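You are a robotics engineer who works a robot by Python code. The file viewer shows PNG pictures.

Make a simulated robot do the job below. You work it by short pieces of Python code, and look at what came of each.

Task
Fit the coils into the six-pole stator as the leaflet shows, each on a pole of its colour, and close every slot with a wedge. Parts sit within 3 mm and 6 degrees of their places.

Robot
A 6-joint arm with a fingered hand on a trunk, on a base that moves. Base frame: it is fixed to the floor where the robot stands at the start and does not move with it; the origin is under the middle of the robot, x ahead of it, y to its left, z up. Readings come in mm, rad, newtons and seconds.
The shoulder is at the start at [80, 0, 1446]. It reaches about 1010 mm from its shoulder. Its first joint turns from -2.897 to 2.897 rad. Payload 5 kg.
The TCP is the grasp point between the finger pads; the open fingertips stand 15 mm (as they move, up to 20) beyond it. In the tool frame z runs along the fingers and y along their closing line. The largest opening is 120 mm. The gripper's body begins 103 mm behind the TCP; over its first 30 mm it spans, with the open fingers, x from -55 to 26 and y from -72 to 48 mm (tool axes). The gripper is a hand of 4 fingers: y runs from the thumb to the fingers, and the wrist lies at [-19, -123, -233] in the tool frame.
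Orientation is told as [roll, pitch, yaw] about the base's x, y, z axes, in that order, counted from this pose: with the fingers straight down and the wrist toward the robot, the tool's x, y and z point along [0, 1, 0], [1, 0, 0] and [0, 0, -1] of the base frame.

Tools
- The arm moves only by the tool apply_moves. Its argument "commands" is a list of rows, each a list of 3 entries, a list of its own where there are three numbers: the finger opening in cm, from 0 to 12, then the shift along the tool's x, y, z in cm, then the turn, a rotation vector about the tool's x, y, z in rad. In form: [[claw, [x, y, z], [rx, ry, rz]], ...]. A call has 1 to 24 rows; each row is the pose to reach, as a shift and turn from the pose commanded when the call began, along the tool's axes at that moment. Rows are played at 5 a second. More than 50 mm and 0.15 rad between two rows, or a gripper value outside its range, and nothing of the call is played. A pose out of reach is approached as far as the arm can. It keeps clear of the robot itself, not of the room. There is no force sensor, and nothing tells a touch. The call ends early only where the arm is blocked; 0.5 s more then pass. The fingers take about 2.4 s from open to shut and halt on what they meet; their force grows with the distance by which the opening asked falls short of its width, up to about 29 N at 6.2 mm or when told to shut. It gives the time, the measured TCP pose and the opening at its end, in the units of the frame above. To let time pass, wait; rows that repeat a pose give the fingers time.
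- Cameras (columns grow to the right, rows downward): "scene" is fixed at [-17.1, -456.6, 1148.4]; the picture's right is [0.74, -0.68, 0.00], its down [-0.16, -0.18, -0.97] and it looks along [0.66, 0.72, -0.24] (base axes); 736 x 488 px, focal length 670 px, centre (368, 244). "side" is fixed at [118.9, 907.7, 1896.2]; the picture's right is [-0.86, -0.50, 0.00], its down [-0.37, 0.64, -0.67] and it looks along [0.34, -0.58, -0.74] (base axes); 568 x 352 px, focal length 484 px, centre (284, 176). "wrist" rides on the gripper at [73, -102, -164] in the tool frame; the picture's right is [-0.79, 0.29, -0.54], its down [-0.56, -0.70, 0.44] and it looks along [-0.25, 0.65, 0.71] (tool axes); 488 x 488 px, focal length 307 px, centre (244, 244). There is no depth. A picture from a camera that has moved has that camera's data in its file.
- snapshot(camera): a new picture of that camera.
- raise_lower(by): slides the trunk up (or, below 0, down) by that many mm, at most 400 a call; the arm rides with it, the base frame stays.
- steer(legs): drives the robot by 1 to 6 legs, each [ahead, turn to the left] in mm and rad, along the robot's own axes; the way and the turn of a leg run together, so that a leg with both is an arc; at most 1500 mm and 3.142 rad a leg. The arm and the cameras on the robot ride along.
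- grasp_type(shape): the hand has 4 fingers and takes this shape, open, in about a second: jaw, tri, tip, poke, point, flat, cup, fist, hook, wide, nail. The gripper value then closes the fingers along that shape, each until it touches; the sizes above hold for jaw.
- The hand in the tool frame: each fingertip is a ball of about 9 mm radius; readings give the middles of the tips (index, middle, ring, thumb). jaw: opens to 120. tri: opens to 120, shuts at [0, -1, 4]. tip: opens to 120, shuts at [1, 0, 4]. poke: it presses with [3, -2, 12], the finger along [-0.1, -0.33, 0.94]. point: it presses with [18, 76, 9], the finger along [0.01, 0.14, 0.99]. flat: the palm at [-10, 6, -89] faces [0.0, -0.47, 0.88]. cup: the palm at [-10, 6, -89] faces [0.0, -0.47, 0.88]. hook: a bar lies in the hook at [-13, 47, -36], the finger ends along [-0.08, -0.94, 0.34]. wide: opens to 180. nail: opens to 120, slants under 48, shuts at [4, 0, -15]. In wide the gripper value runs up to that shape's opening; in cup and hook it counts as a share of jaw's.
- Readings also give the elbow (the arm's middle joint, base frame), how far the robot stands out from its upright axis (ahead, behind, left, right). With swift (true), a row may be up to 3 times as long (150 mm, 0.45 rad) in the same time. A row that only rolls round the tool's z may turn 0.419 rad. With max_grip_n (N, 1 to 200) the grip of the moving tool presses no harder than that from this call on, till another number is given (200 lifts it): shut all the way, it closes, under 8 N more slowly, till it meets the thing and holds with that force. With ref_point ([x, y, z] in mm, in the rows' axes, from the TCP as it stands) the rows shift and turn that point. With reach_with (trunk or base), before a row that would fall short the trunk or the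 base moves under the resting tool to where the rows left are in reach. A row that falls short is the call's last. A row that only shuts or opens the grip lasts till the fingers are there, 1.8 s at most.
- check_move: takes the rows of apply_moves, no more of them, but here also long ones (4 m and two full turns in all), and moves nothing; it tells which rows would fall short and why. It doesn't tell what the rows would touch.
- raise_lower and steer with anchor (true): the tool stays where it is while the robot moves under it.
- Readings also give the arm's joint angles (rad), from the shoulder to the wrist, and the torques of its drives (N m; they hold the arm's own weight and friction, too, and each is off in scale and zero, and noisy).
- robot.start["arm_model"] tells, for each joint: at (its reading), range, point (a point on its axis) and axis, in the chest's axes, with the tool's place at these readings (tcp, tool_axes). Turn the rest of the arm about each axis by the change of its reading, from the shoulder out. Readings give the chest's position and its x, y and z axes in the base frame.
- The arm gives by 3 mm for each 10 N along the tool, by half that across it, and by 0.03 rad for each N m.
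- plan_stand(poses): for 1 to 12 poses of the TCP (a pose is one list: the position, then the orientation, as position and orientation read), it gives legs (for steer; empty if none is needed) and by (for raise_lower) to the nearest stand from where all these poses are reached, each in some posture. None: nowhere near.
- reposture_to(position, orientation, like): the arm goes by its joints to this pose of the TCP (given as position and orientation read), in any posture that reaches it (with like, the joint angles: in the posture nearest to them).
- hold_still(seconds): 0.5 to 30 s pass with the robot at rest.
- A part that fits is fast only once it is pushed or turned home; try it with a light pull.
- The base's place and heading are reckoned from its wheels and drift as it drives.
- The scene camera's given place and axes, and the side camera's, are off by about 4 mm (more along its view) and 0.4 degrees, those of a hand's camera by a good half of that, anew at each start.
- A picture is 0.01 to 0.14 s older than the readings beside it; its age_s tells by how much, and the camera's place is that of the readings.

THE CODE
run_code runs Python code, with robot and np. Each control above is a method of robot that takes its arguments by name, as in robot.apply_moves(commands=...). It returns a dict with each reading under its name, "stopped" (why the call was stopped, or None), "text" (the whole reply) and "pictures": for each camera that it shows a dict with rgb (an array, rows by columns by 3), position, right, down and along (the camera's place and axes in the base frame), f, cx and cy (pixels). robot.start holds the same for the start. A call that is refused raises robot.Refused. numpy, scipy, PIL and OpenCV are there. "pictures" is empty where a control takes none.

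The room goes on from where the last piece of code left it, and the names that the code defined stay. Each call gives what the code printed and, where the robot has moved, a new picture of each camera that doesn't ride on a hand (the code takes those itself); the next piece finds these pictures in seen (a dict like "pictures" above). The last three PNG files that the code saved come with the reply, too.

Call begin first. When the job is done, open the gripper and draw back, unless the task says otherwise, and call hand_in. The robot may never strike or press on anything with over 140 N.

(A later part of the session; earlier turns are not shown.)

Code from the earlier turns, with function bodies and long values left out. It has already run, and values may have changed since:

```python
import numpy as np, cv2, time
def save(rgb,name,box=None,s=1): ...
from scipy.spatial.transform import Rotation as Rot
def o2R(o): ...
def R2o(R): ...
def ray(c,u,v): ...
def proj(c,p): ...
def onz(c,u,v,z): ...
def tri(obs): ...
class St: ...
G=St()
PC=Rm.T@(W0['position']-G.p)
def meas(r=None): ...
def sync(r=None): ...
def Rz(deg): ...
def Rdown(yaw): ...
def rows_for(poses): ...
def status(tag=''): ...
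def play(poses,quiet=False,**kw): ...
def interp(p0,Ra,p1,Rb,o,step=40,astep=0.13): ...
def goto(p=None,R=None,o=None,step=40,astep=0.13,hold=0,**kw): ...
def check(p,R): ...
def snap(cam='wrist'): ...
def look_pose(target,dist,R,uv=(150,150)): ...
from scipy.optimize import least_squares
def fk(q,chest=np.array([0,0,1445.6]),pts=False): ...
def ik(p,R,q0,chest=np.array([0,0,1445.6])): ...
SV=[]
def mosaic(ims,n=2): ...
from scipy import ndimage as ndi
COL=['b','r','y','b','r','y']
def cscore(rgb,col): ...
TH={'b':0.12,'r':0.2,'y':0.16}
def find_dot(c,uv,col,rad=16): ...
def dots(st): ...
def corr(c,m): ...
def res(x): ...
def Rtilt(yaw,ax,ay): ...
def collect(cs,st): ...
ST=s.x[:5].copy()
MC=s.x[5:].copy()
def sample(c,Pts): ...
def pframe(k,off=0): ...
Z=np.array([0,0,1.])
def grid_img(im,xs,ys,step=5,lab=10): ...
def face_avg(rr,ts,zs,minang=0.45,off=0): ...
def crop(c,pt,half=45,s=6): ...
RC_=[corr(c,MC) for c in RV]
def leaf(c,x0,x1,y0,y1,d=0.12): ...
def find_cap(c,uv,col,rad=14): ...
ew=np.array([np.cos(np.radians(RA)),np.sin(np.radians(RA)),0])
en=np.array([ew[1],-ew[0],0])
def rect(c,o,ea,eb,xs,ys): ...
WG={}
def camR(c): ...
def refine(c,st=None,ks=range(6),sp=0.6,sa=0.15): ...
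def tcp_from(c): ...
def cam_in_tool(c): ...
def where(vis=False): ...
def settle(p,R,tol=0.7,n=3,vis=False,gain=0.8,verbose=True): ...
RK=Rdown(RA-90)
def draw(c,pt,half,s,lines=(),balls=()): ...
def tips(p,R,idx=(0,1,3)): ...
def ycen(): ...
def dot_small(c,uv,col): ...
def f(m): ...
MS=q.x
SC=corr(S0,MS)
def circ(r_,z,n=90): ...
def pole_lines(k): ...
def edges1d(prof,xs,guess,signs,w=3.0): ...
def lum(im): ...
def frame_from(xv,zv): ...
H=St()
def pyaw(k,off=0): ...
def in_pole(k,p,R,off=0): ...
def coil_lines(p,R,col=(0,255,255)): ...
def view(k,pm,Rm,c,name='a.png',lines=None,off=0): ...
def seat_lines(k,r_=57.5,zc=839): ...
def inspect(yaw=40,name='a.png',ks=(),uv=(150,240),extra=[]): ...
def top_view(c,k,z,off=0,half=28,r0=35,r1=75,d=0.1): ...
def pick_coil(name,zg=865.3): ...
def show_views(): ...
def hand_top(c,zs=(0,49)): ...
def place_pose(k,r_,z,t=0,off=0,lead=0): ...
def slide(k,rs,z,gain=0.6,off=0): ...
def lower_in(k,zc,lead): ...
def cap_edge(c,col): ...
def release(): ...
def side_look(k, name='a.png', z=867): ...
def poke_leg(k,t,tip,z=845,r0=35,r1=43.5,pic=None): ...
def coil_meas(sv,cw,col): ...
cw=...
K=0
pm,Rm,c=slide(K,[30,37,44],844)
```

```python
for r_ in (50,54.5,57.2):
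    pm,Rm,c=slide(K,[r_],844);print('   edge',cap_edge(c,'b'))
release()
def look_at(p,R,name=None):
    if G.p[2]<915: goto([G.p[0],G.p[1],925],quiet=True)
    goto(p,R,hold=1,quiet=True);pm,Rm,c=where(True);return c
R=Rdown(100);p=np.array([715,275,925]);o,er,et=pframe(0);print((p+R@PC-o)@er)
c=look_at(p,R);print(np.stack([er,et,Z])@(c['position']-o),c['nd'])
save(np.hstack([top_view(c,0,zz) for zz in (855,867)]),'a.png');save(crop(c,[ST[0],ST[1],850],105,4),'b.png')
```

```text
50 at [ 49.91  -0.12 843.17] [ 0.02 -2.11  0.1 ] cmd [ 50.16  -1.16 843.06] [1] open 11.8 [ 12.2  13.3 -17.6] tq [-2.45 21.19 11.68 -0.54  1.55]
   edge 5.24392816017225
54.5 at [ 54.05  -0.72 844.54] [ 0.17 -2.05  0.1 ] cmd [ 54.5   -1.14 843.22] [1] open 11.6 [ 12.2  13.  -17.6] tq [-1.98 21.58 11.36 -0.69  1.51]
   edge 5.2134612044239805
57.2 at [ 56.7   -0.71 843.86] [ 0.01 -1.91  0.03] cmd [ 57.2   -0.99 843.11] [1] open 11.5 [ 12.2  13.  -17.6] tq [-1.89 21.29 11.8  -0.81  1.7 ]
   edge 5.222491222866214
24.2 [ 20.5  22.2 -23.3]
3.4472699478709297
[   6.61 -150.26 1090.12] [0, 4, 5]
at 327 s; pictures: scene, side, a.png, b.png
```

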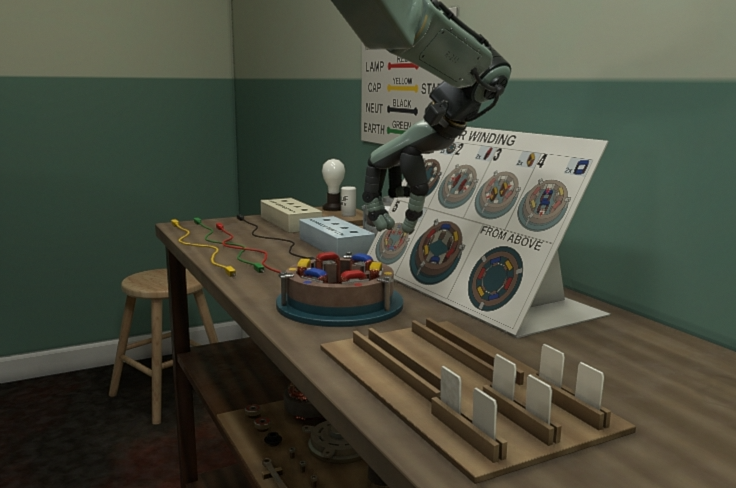

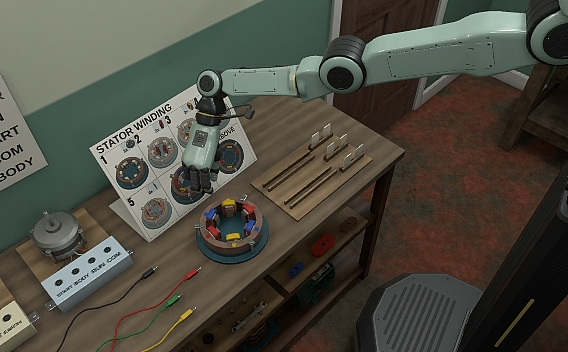

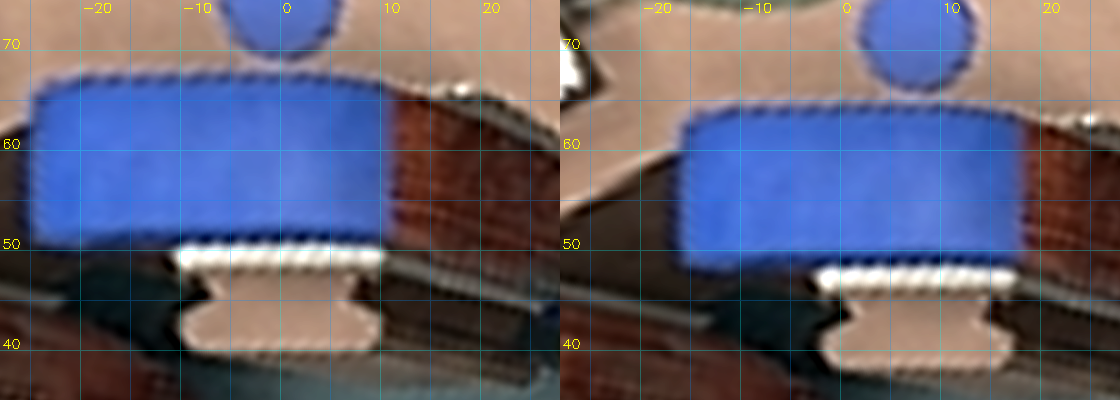

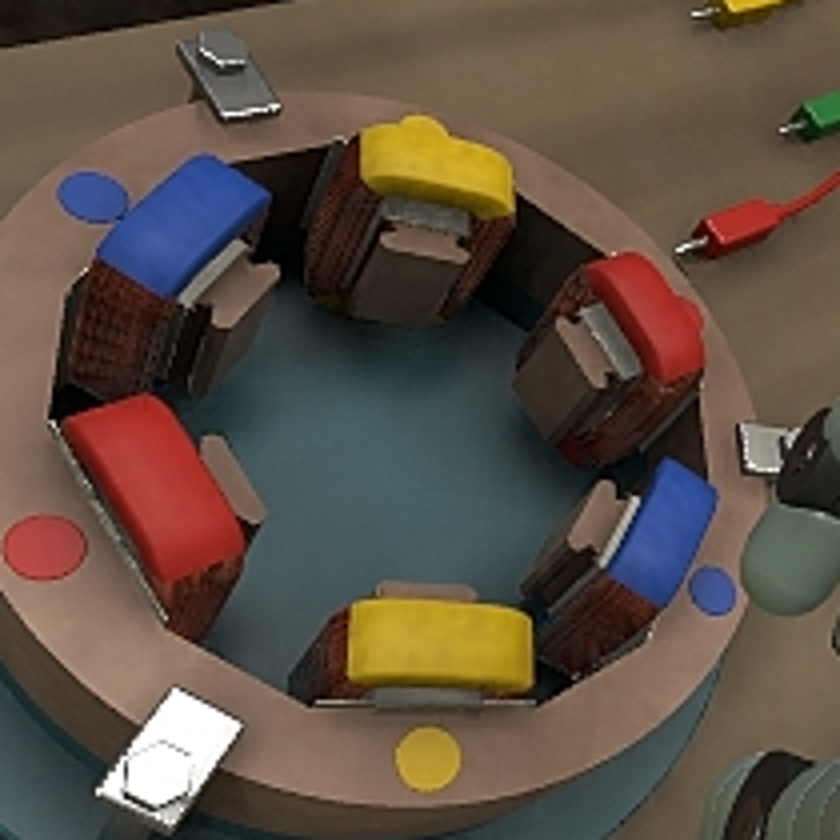

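```python
def find_top(c,pt,rad=16):
    u,v=proj(c,pt)
    if not(22<u<466 and 22<v<466): return None
    a=c['rgb'].astype(float).min(-1);sub=a[int(v)-30:int(v)+30,int(u)-30:int(u)+30] if u>30 and v>30 else None
    if sub is None or sub.size==0: return None
    th=max(165,0.82*sub.max());m=sub>th;lab,n=ndi.label(m,np.ones((3,3)));best=None
    for i in range(n):
        mm=lab==i+1
        if mm.sum()<25: continue
        cy,cx=ndi.center_of_mass(mm);cx+=int(u)-30+.5;cy+=int(v)-30+.5;d=np.hypot(cx-u,cy-v)
        if d<rad and(best is None or d<best[0]): best=(d,cx,cy)
    return None if best is None else best[1:]
for it in range(2):
  for k in WG:
    ob=[]
    for c in RC_:
        f=find_top(c,WG[k])
        if f: ob.append((c,*f))
    if len(ob)>=2:
        p,e=tri(ob)
        if max(e)>2.5 and len(ob)>2: ob.pop(int(np.argmax(e)));p,e=tri(ob)
        WG[k]=p
        if it: print(k,p,e,[RC_.index(o[0]) if False else [id(x) for x in RC_].index(id(o[0])) for o in ob])
xs=np.arange(-25,25,0.1);zs=np.arange(872,805,-0.1)
save(np.hstack([grid_img(rect(RC_[2],WG[k]*[1,1,0]-en*1.2,-ew,Z,xs,zs)*1.4,xs,zs) for k in('w3','w5','w6')]),'a.png')
xs=np.arange(-25,25,0.07);ys=np.arange(8,-8,-0.07)
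save(mosaic([grid_img(rect(RC_[i],WG[k],-ew,en,xs,ys),xs,ys,1,5) for k,i in(('w4',4),('w3',4),('w3',5),('w1',2),('w2',2),('w6',4))]),'b.png')
```

```text
w1 [460.74 -59.94 862.19] [0.7, 0.5, 0.5] [0, 1, 2]
w2 [ 445.71 -112.87  864.35] [0.1, 0.1] [1, 2]
w3 [526.54 -78.25 861.7 ] [1.1, 0.7, 0.7, 2.4, 0.7] [2, 3, 4, 5, 7]
w4 [ 509.66 -130.71  861.44] [0.4, 0.4, 0.6, 0.5] [0, 2, 3, 4]
w5 [585.46 -98.45 868.69] [1.7, 1.9, 1.1, 1.8] [3, 4, 5, 7]
w6 [ 576.25 -148.48  860.84] [0.4, 0.3, 0.2] [3, 4, 7]
at 327 s; pictures: a.png, b.png
```

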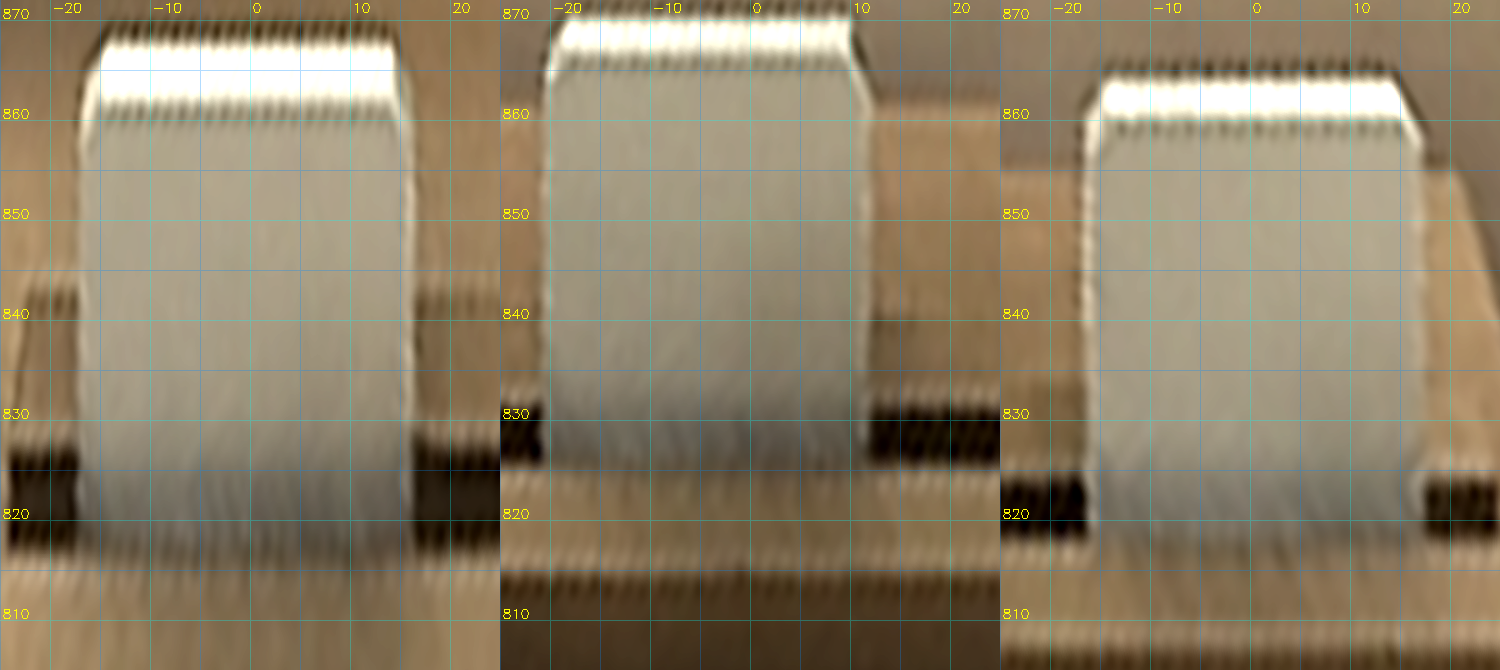

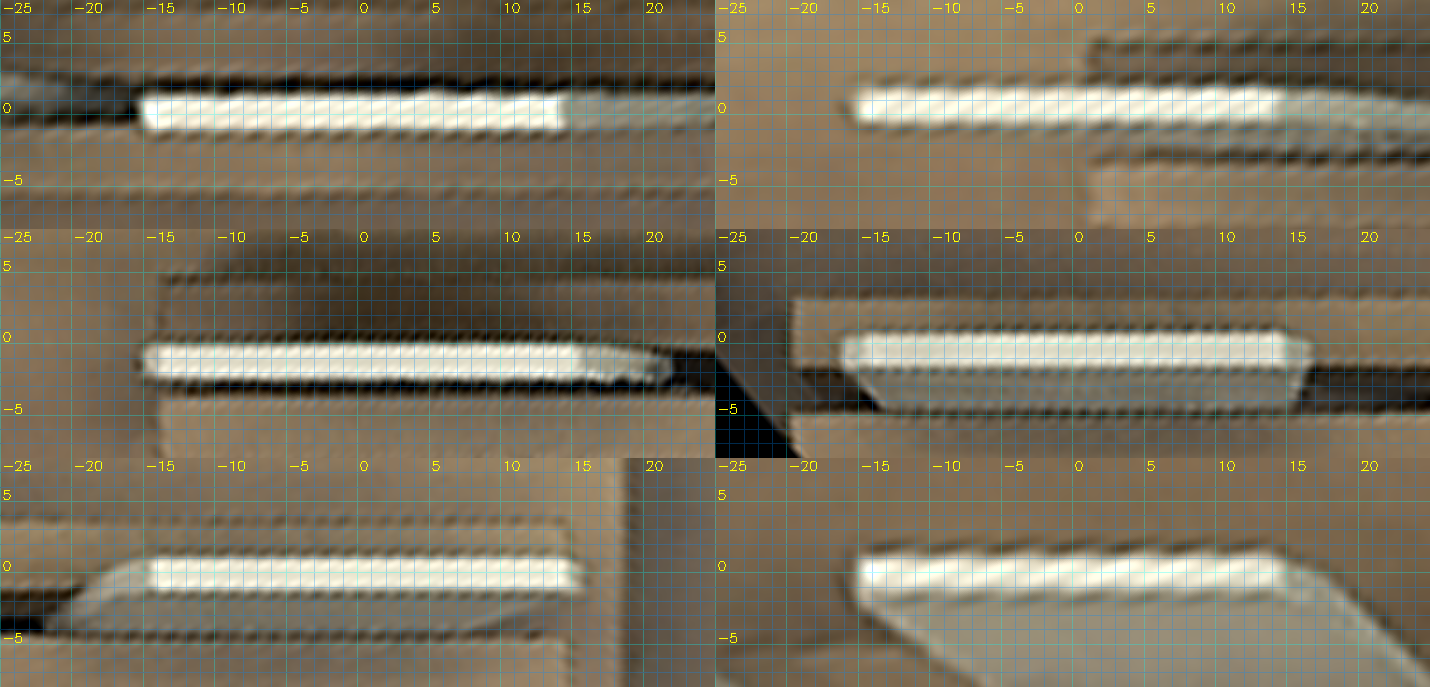

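```python
WG['w5']=WG['w6']+55*ew
for k in WG:
    ps=[]
    for c in RC_:
        f=find_top(c,[*WG[k][:2],861],rad=5)
        if f: ps.append(onz(c,*f,861.3))
    ps=np.array(ps);WG[k]=np.median(ps,0);print(k,WG[k],ps.std(0),len(ps),WG[k]@ew,WG[k]@en)
    q,e,m=ik(WG[k],RK,[0,.2,0,1.8,0,-1.2,0]);print('    ',q,round(m,2),fk(q,pts=True)[2][3])
goto([640,200,940],Rdown(20),quiet=True)
G.last=robot.grasp_type(shape='tip');G.open=22
tg=WG['w5']*[1,1,0]
goto(tg+Z*925,RK,quiet=True)
goto(tg+Z*885,hold=2)
pm,Rm,c=settle(tg+Z*885,RK,n=1)
print(G.last['fingertips'])
xs=np.arange(-25,25,0.07);ys=np.arange(15,-15,-0.07)
save(np.hstack([grid_img(rect(c,tg+Z*861.3,-ew,en,xs,ys),xs,ys,1,5),cv2.resize(crop(c,tg+Z*861,60,4),(len(ys),len(ys)))]),'a.png')
```

```text
w1 [460.57 -60.42 861.3 ] [0.44 0.49 0.  ] 3 62.44857312285943 460.29476104538793
     [ 0.18 -0.28  0.    2.12 -0.06 -1.19  0.09] 0.45 [   3.94   13.6  1044.1 ]
w2 [ 445.86 -114.33  861.3 ] [0.04 0.78 0.  ] 2 6.567651664911627 460.2369817896241
     [ 0.39 -0.28  0.    2.11  0.08 -1.19 -0.13] 0.45 [   9.71   28.97 1043.88]
w3 [527.19 -77.84 861.3 ] [0.95 0.95 0.  ] 5 63.106551697549264 529.1547738481152
     [ 0.2  -0.11  0.    1.97 -0.04 -1.21  0.07] 0.6 [  72.7     1.2  1036.81]
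w4 [ 509.74 -130.92  861.3 ] [0.29 0.48 0.  ] 4 7.304477439460366 526.2341112439188
     [ 0.37 -0.12  0.    1.97  0.06 -1.21 -0.1 ] 0.59 [  71.11    3.15 1036.85]
w5 [590.29 -95.61 861.3 ] [1.02 1.02 0.  ] 3 62.50061202215113 594.7045458741334
     [ 0.21  0.05  0.    1.8  -0.04 -1.2   0.06] 0.77 [ 136.04  -12.13 1040.79]
w6 [ 575.99 -148.4   861.3 ] [0.19 0.32 0.  ] 3 7.810132230079319 594.7448644242753
     [ 0.35  0.05  0.    1.79  0.05 -1.2  -0.09] 0.77 [ 134.54  -19.99 1040.89]
 t 334.1 pos [593.  -94.7 884.2] ori [ -0.11   0.23 -15.3 ] open 22.0 dp [ 2.71  0.91 -0.8 ] dR [-0.05  0.25 -0.1 ] stopped None
  settle 0 [-2.79  0.05  0.38] [-0.02 -0.34  0.13] None
  settle 1 [-0.07 -0.88 -0.32] [-0.52  0.07 -0.1 ] None
[[1.4, 19.9, 3.9], [-11.6, -3.9, -56.1], [-33.6, -7.0, -65.1], [0.3, -20.8, 3.6]]
at 335 s; pictures: scene, side, a.png
```

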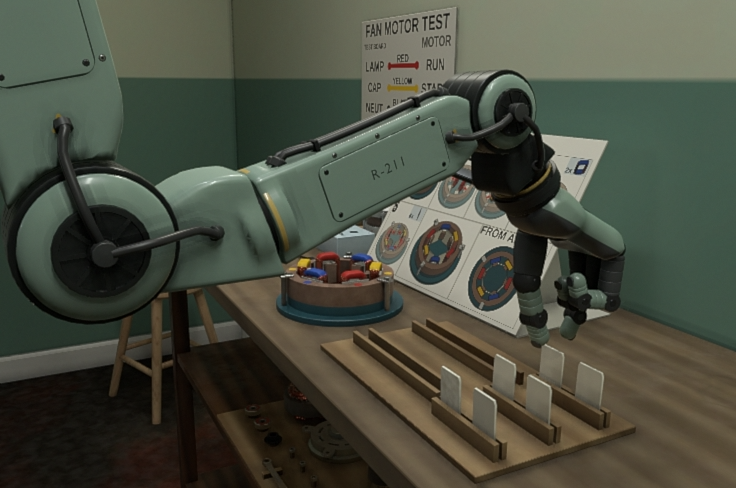

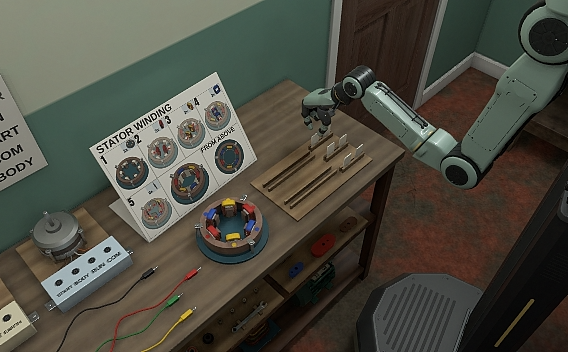

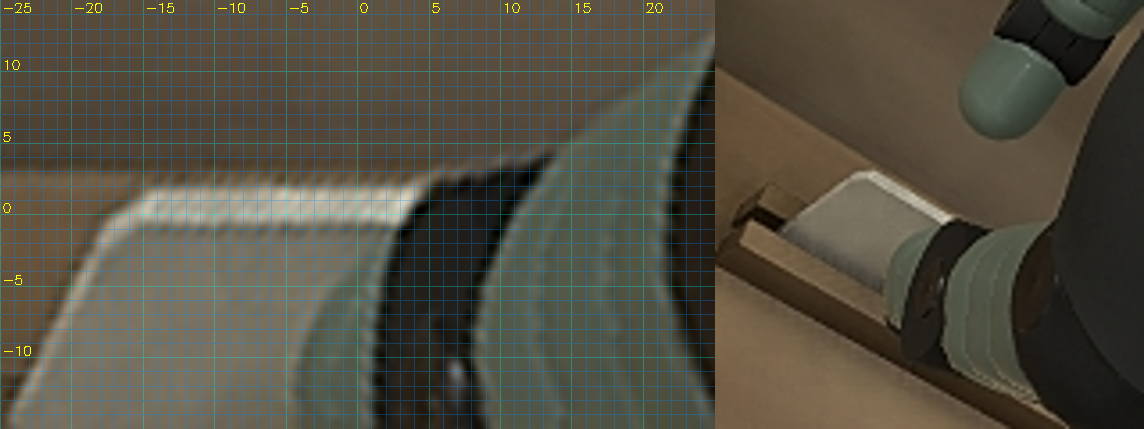

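```python
def wedge_lines(p,R,col=(0,255,255)):
    # origin: middle of the bottom edge; z down
    prof=np.array([[-14.7,0],[14.7,0],[16.4,-4],[16.4,-51.5],[14.7,-55.5],[-14.7,-55.5],[-16.4,-51.5],[-16.4,-4],[-14.7,0]])
    return [(p+np.stack([prof[:,0],y+0*prof[:,0],prof[:,1]],1)@R.T,col if y<0 else (255,128,0)) for y in(-1.2,1.2)]
def wedge_views(name='a.png'):
    sv,cw=show_views();(s1,p1,R1),(s2,p2,R2)=sv
    xs=np.arange(-25,25,0.1);zs=np.arange(-10,66,0.1)
    A=rect(s1,p1,R1[:,0],R1[:,2],xs,zs);B=rect(s2,p2,R2[:,1],R2[:,2],xs,zs)
    ct=cam_in_tool(cw[0]);C=rect(ct,[0,0,0],np.array([1.,0,0]),Z,xs,zs)
    save(np.hstack([grid_img(A*1.3,xs,zs),grid_img(B*1.3,xs,zs),grid_img(C*1.3,xs,zs)]),name)
    return sv,cw
tg2=tg-1.0*ew+0.7*en
goto(G.p+(tg2-tg)-Z*24,step=12,hold=1,quiet=True)
pm,Rm,c=settle(tg2+Z*861,RK,n=2,tol=0.8,gain=0.6)
goto(o=8,hold=1,max_grip_n=10,quiet=True)
goto(o=0,hold=3);print(G.last['fingertips'])
pm,Rm,c=where();a=crop(c,pm-Z*15,60,5)
goto(G.p+Z*24,step=8,quiet=True);goto([G.p[0],G.p[1],960],step=25,hold=1)
pm,Rm,c=where();print(G.last['fingertips'])
save(np.hstack([a,crop(c,pm-Z*15,60,5)]),'c.png')
```

```text
settle 0 [ 1.59 -0.43  0.23] [-0.46  0.    0.07] None
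  settle 1 [ 0.87 -1.42 -0.42] [0.22 0.1  0.04] None
  settle 2 [ 0.9   1.74 -0.88] [0.31 0.07 0.08] None
 t 340.4 pos [589.8 -98.9 862.1] ori [ -0.34  -0.23 -15.3 ] open 1.2 dp [-0.15 -1.07  0.91] dR [-0.23  0.01 -0.24] stopped None
[[2.3, 8.0, 5.2], [-12.8, -3.3, -65.2], [-33.1, -6.9, -74.0], [0.4, -8.0, 3.2]]
 t 342.6 pos [590.2 -98.2 960. ] ori [ -0.17   0.06 -14.78] open 1.2 dp [ 0.25 -0.37  0.  ] dR [0.01 0.24 0.27] stopped None
[[2.3, 8.0, 5.2], [-11.9, -3.5, -69.3], [-33.3, -6.3, -78.1], [0.4, -8.0, 3.2]]
at 343 s; pictures: scene, side, c.png
```

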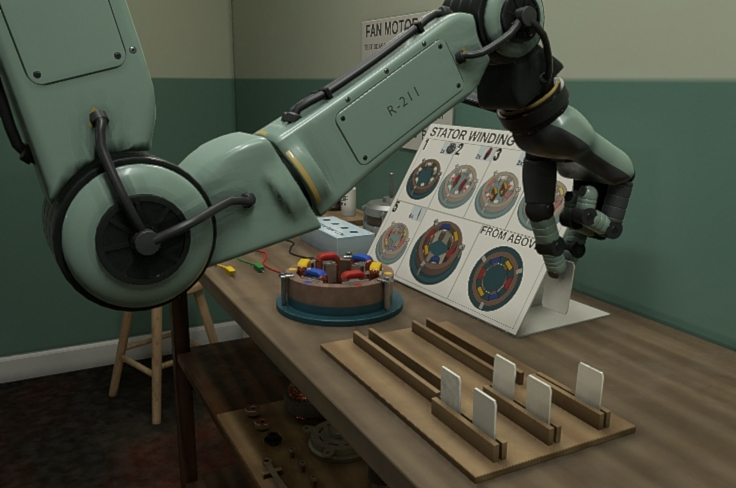

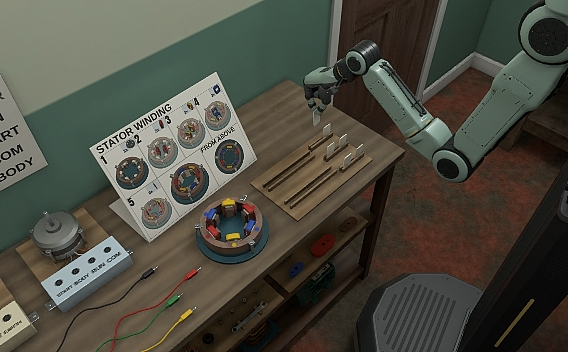

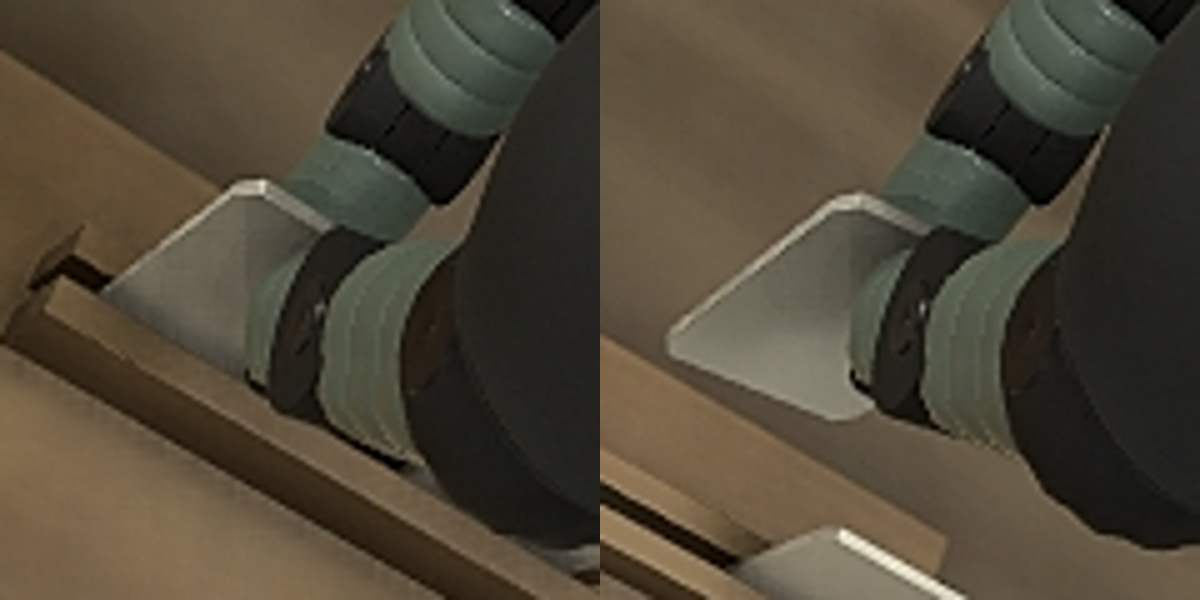

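```python
sv,cw=wedge_views()
save(np.hstack([crop(x,x['tcp'][0]-Z*20,45,7) for x in cw]),'b.png')
```

```text
[2, 3] [[2.3, 8.0, 5.2], [-11.9, -3.5, -69.3], [-32.7, -5.5, -78.7], [0.4, -8.0, 3.2]]
[2, 3, 4] [[3.6, 7.8, 4.0], [-11.9, -3.5, -69.3], [-32.7, -5.5, -78.7], [0.7, -7.8, 3.0]]
at 348 s; pictures: scene, side, a.png, b.png
```

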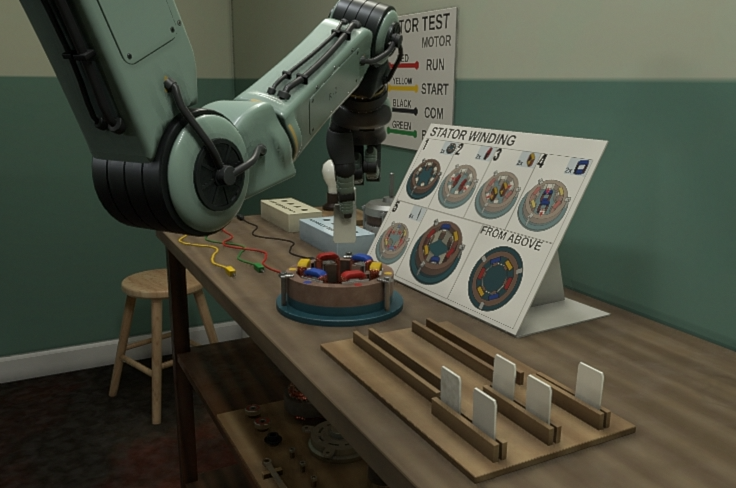

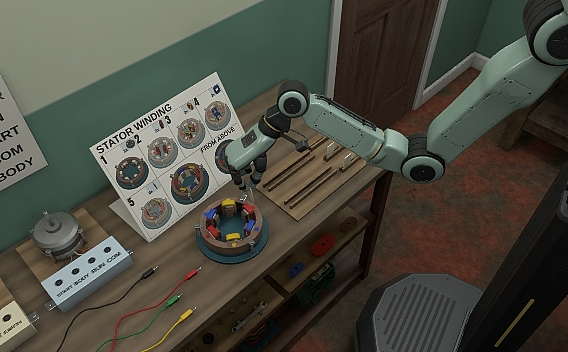

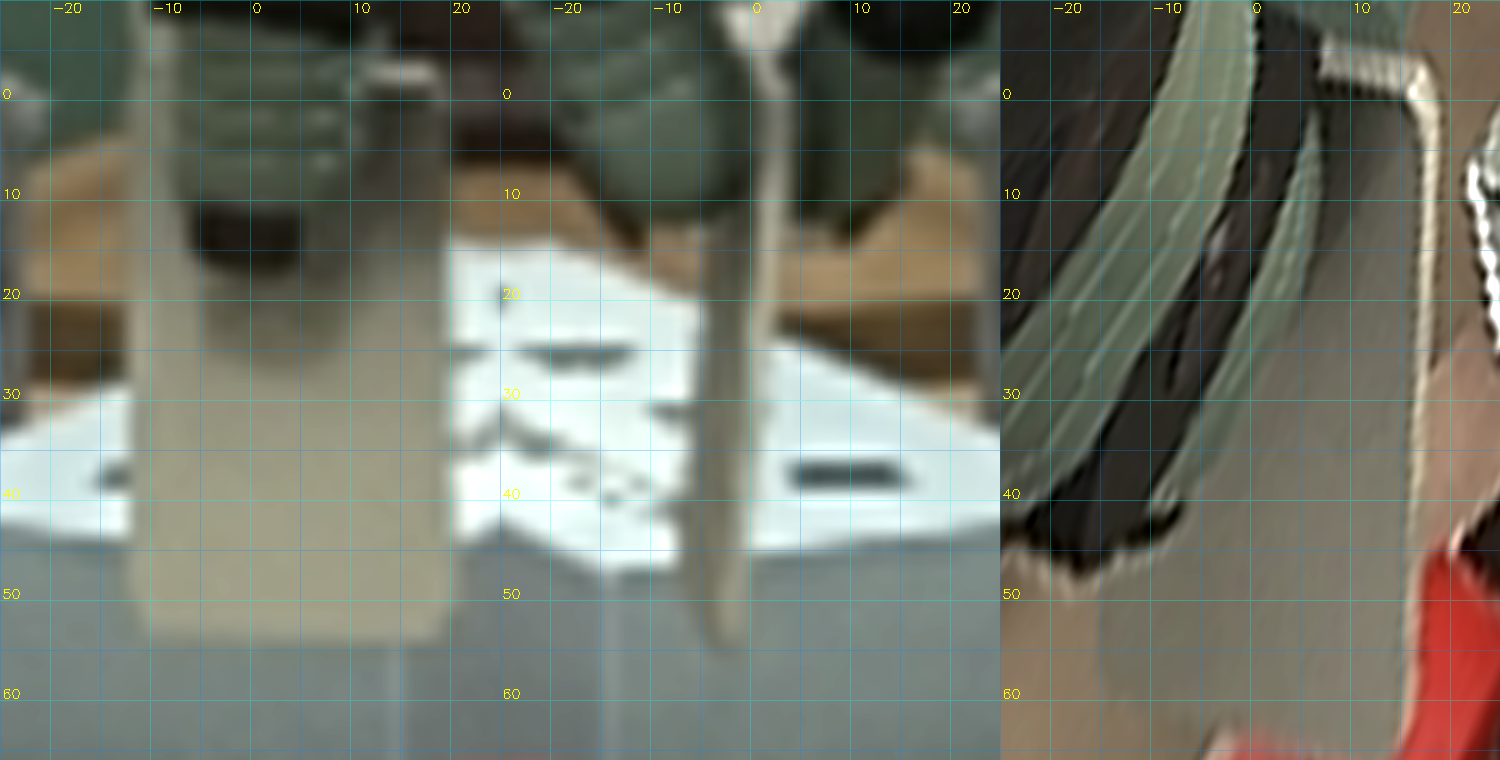

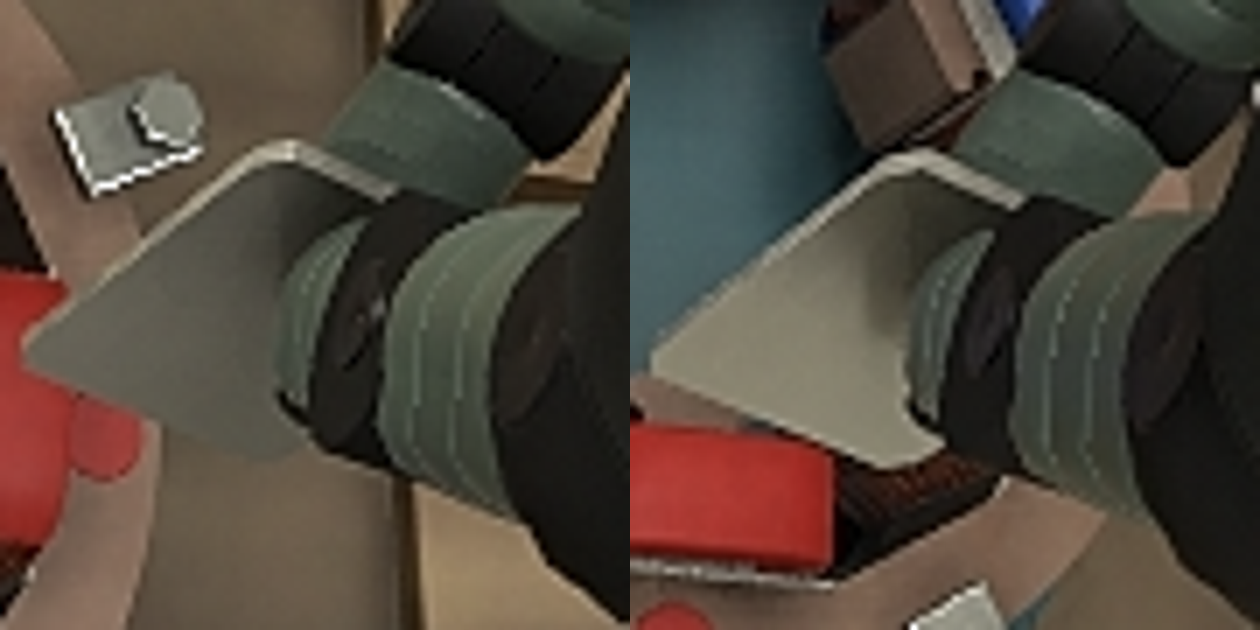

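```python
goto([560,120,950],Rdown(20),hold=1,quiet=True)
ims=[];ct0=None
for i in range(4):
    c=snap();ct=cam_in_tool(c);ims.append(draw(ct,[0,0,20],40,7,[([[16,0,55],[-16,0,55]],(0,255,255)),([[16,0,55],[16,0,0]],(0,255,255))]))
    print(G.last['t'],G.last['fingertips'][0],G.last['fingertips'][3])
    G.last=robot.hold_still(seconds=3)
save(mosaic(ims),'a.png')
```

```text
349.6 [3.6, 7.8, 4.0] [0.7, -7.8, 3.0]
352.6 [3.6, 8.7, 3.8] [0.7, -8.7, 3.7]
355.6 [3.6, 8.7, 3.8] [0.7, -8.7, 3.7]
358.6 [3.6, 8.7, 3.8] [0.7, -8.7, 3.7]
at 362 s; pictures: scene, side, a.png
```

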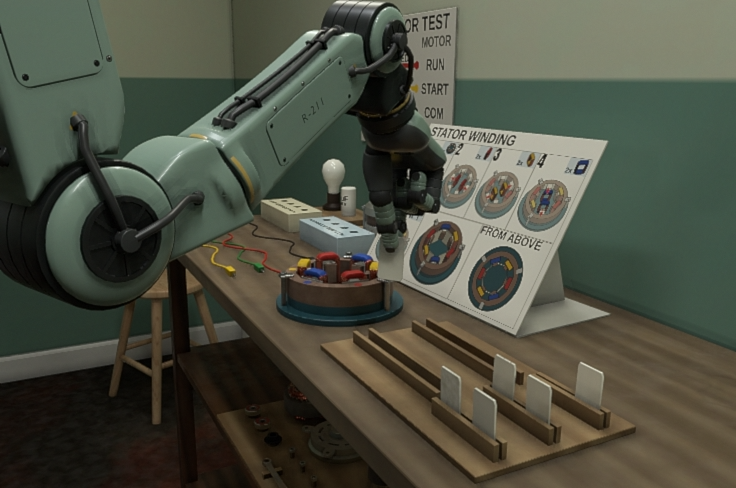

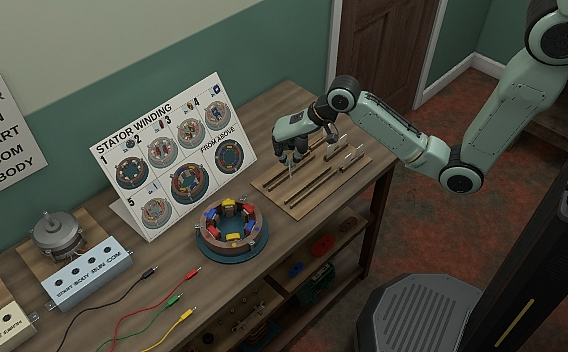

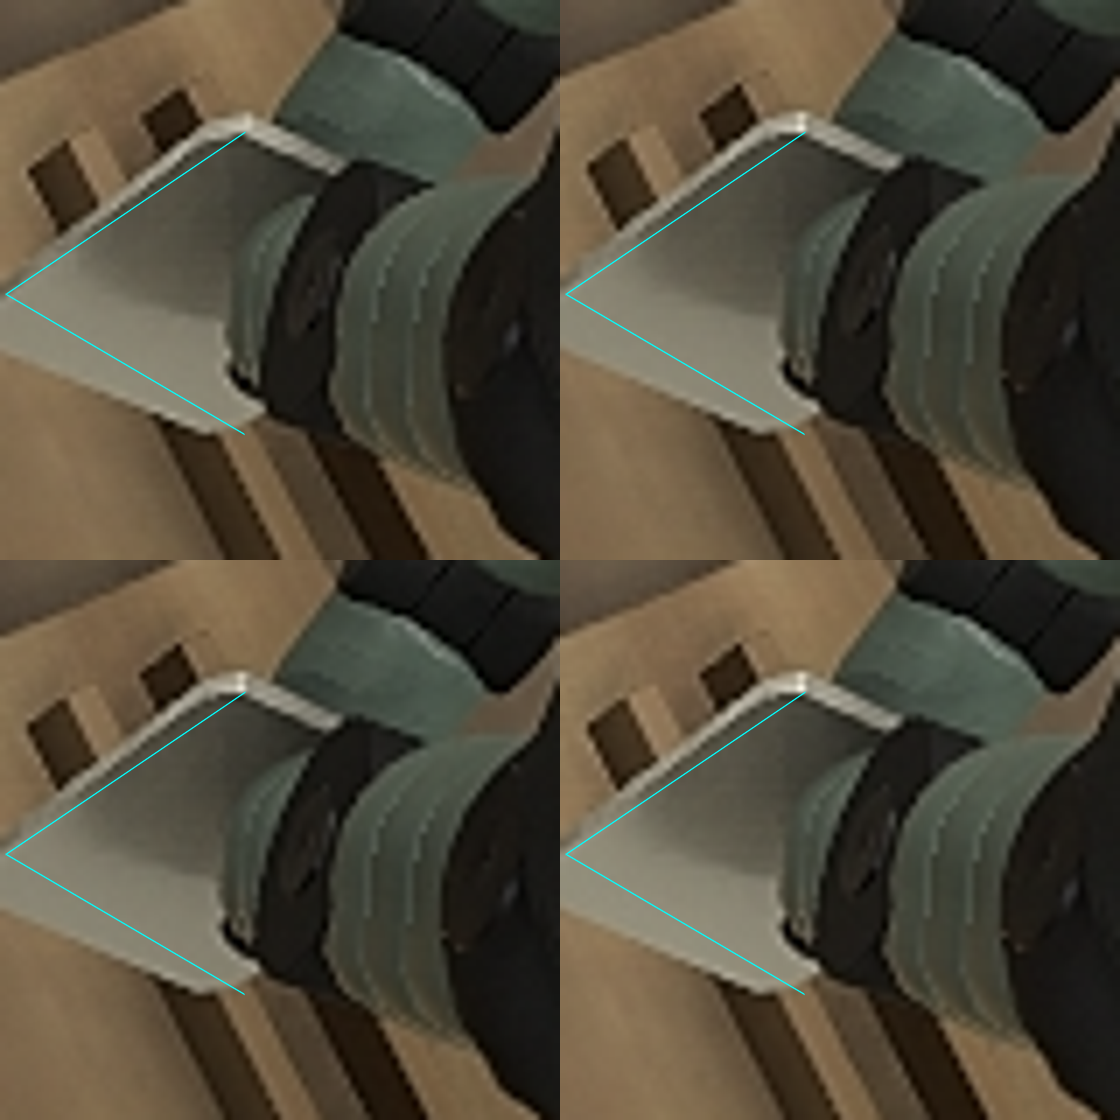

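```python
WD=dict(hw=16.3,hb=14.6,L=55.5,ch=4.0,th=2.4,tb=2.4)
def wpts(view):
    hw,hb,L,ch,th,tb=[WD[k] for k in('hw','hb','L','ch','th','tb')];E=[]
    def seg(a,b,n,w=1,lo=0.1,hi=0.9):
        a=np.array(a,float);b=np.array(b,float)
        for s_ in np.linspace(lo,hi,n): E.append((a+(b-a)*s_,(b-a)/np.linalg.norm(b-a),w))
    if view=='wrist':
        seg([hw,th/2,-L+ch],[hw,th/2,-ch],14,lo=0.05,hi=0.92)
        seg([5,th/2,-L],[hb,th/2,-L],4)
        seg([-hb,-tb/2,0],[hb,-tb/2,0],14,lo=0.06,hi=0.94)
        seg([-hw,-th/2,-ch],[-hw,-th/2,-ch-5],3)
        seg([-hb,-tb/2,0],[-hw,-th/2,-ch],1,lo=.5,hi=.5)
    if view=='face':
        for sx in(-1,1): seg([sx*hw,0,-24],[sx*hw,0,-ch-1],5)
        seg([-hb,0,0],[hb,0,0],6,lo=.15,hi=.85)
    if view=='edge':
        for sy in(-1,1): seg([0,sy*th/2,-28],[0,sy*th/2,-8],5)
    return E
def edge_search(c,uv,nrm,rad):
    s_=np.arange(-rad-1,rad+1.01,0.25);tn=np.array([-nrm[1],nrm[0]]);acc=0
    for dt in(-0.8,0,0.8):
        q=uv+s_[:,None]*nrm+dt*tn-0.5
        acc=acc+cv2.remap(c['f32'],q[None,:,0].astype(np.float32),q[None,:,1].astype(np.float32),cv2.INTER_CUBIC)[0]
    g=np.gradient(acc/3,axis=0)*4;gl=g.mean(1,keepdims=True);g=np.sqrt((gl[:,0]**2)+6*((g-gl)**2).sum(1))
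    g2=g*(np.abs(s_)<=rad)*np.exp(-0.5*(s_/(rad*1.0))**2);i=g2.argmax()
    m=(np.abs(s_-s_[i])<=1.0);w=np.clip(g-0.5*g[i],0,None)*m
    return (w*s_).sum()/max(w.sum(),1e-6),g[i]
def wfit(views,p0,R0_,sp=(2,2,2),sa=4,rads=(3,2,1.5),verbose=True):
    # views: (camera in the frame of p0, kind, sigma px)
    x=np.zeros(6);pose=lambda x:(p0+x[:3],R0_@Rot.from_rotvec(np.radians(x[3:])).as_matrix())
    for c,_,_ in views:
        if 'f32' not in c: c['f32']=np.ascontiguousarray(c['rgb'],np.float32)
    for rad in rads:
        p,R=pose(x);ob=[]
        for c,kind,sg in views:
            for a,d,w in wpts(kind):
                uv=proj(c,p+R@a);t=proj(c,p+R@(a+d))-uv;t/=np.linalg.norm(t);n=np.array([-t[1],t[0]])
                off,g=edge_search(c,uv,n,rad if kind=='wrist' else min(rad,1.5) if kind=='face' else 1.0)
                if g>5: ob.append((c,a,uv+off*n,n,sg))
        def f(x):
            p,R=pose(x);return np.r_[[(proj(c,p+R@a)-uv)@n/sg for c,a,uv,n,sg in ob],x[:3]/np.array(sp),x[3:]/sa]
        s_=least_squares(f,x,loss='cauchy',f_scale=1.5);x=s_.x
    p,R=pose(x)
    if verbose: print('   wedge bottom',p,'rot',np.degrees(Rot.from_matrix(R).as_rotvec()),'n',len(ob),'mad',np.median(np.abs(f(x)[:-6])).round(2))
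    return p,R
def to_tool(c,p,R):
    d=dict(c);d.update(position=R.T@(c['position']-p),right=R.T@c['right'],down=R.T@c['down'],along=R.T@c['along']);return d
# partial dots
def dot_edges(c,k):
    D=dots(ST)[k];ob=[];sc=cscore(c['rgb'],COL[k]).astype(np.float32);f32=np.ascontiguousarray(c['rgb'],np.float32)
    rs=np.arange(3.5,8.6,0.1)
    for a in np.linspace(0,2*np.pi,24,endpoint=False):
        e=np.array([np.cos(a),np.sin(a),0]);q=(proj(c,D+rs[:,None]*e)-0.5).astype(np.float32)
        if q.min()<1 or q.max()>486: continue
        pr=cv2.remap(sc,q[None,:,0],q[None,:,1],cv2.INTER_LINEAR)[0];col=cv2.remap(f32,q[None,:,0],q[None,:,1],cv2.INTER_LINEAR)[0]
        fg=pr[:6].mean();bg=pr[-7:].mean();out=col[-7:].mean(0);s_=out.sum()+1e-6
        if fg<TH[COL[k]] or pr[:6].std()>0.04: continue
        if not(0.365<out[0]/s_<0.46 and 0.295<out[1]/s_<0.345 and 0.23<out[2]/s_<0.315 and s_>150): continue
        fr=np.clip((pr-bg)/(fg-bg),0,1);ob.append((D,e,rs[0]+fr.sum()*0.1-0.05,k))
    return [(D,e,proj(c,D+r_*e),k) for D,e,r_,k in ob]
def refine2(c,sp=0.7,sa=0.15):
    c1=corr(c,MC);m=np.zeros(6)
    for it in range(2):
        cc=corr(c1,m);ob=[]
        for k in range(6):
            o_=dot_edges(cc,k)
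            if len(o_)>=7: ob+=o_
        ks=sorted(set(o[3] for o in ob))
        if not ks: c1['nd']=[];return c1,0
        Ds=np.array([o[0] for o in ob]);Es=np.array([o[1] for o in ob]);UV=np.array([o[2] for o in ob]);KI=np.array([ks.index(o[3]) for o in ob])
        def f(x):
            cc=corr(c1,x[:6]);d=cc['along']+((UV[:,0]-244)/cc['f'])[:,None]*cc['right']+((UV[:,1]-244)/cc['f'])[:,None]*cc['down']
            Pp=cc['position']+d*((ST[2]-cc['position'][2])/d[:,2])[:,None]
            return np.r_[(np.linalg.norm(Pp-Ds,axis=1)-x[6:][KI])/0.25,x[:3]/sp,x[3:6]/sa,(x[6:]-6.0)/0.1]
        x=least_squares(f,np.r_[m,np.full(len(ks),6.0)],loss='cauchy',f_scale=1.5).x;m=x[:6]
    cc=corr(c1,m);cc['nd']=[(k,int((KI==i).sum())) for i,k in enumerate(ks)];cc['rad']=x[6:];return cc,len(ks)
for c in SV[:3]+cw:
    a,n=refine(c);b,n2=refine2(c);print(tcp_from(a)[0]-tcp_from(b)[0],b['nd'],b['rad'])
```

```text
[ 0.22  0.03 -0.11] [(0, 20), (1, 24), (2, 24), (3, 24), (4, 24), (5, 24)] [5.97 6.12 6.07 6.07 6.13 6.06]
[0.19 0.26 0.07] [(0, 22), (1, 23), (2, 23), (3, 24), (4, 24), (5, 24)] [5.97 6.07 6.05 6.04 6.18 6.1 ]
[0.04 0.15 0.11] [(0, 24), (1, 23), (2, 23), (3, 24), (4, 24), (5, 24)] [6.02 6.03 6.02 6.02 6.16 6.11]
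[-0.36 -1.14 -1.01] [(0, 17), (2, 24), (3, 22), (4, 10), (5, 12)] [5.97 6.15 6.04 6.03 6.09]
[0.88 0.07 0.35] [(1, 13), (2, 16), (3, 21), (4, 24)] [5.83 6.02 6.01 6.07]
at 362 s; pictures: none, as the robot has not moved
```

```python
def refine(c,*a,**k): return refine2(c)
H.R=frame_from([1,-0.15,0],[0.01,-0.085,1]);H.p=np.array([4,-4.5,54.5])
def wshow(ct,others=(),name='a.png'):
    L=wedge_lines(H.p,H.R);ims=[draw(ct,[2,0,24],44,7,L)]+[draw(s_,[2,0,26],28,11,L) for s_ in others]
    ims2=[crop(ct,[2,0,24],44,7)]+[crop(s_,[2,0,26],28,11) for s_ in others]
    save(np.vstack([np.hstack(ims),np.hstack(ims2)]),name)
def wmeasure():
    pos=np.array([590,262,905.]);d=pos-SC['position'];yf=np.degrees(np.arctan2(d[1],d[0]));vs=[];cws=[]
    for yaw,kind in((yf,'face'),(yf-90,'edge')):
        R=Rdown(yaw)@H.R.T;goto(pos-R@H.p,R,hold=1,quiet=True)
        p_,R_,c_=where(True);s_=to_tool(corr(snap('scene'),MS),p_,R_);ct=cam_in_tool(c_);print(c_['nd'])
        vs+=[(s_,kind,0.6),(ct,'wrist',0.4)]
        H.p,H.R=wfit([v for v in vs if v[1]!='edge'],H.p,H.R)
    wshow(vs[1][0],[vs[0][0],vs[2][0]]);return vs
vs=wmeasure()
```

```text
[(0, 8), (1, 11), (2, 24), (3, 24), (4, 22)]
   wedge bottom [ 4.26 -4.1  52.82] rot [ 2.87  0.17 -7.5 ] n 52 mad 0.23
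[(0, 16), (2, 24), (3, 24), (5, 14)]
   wedge bottom [ 4.07 -4.17 52.76] rot [ 3.06  0.14 -8.11] n 88 mad 0.47
at 366 s; pictures: scene, side, a.png
```

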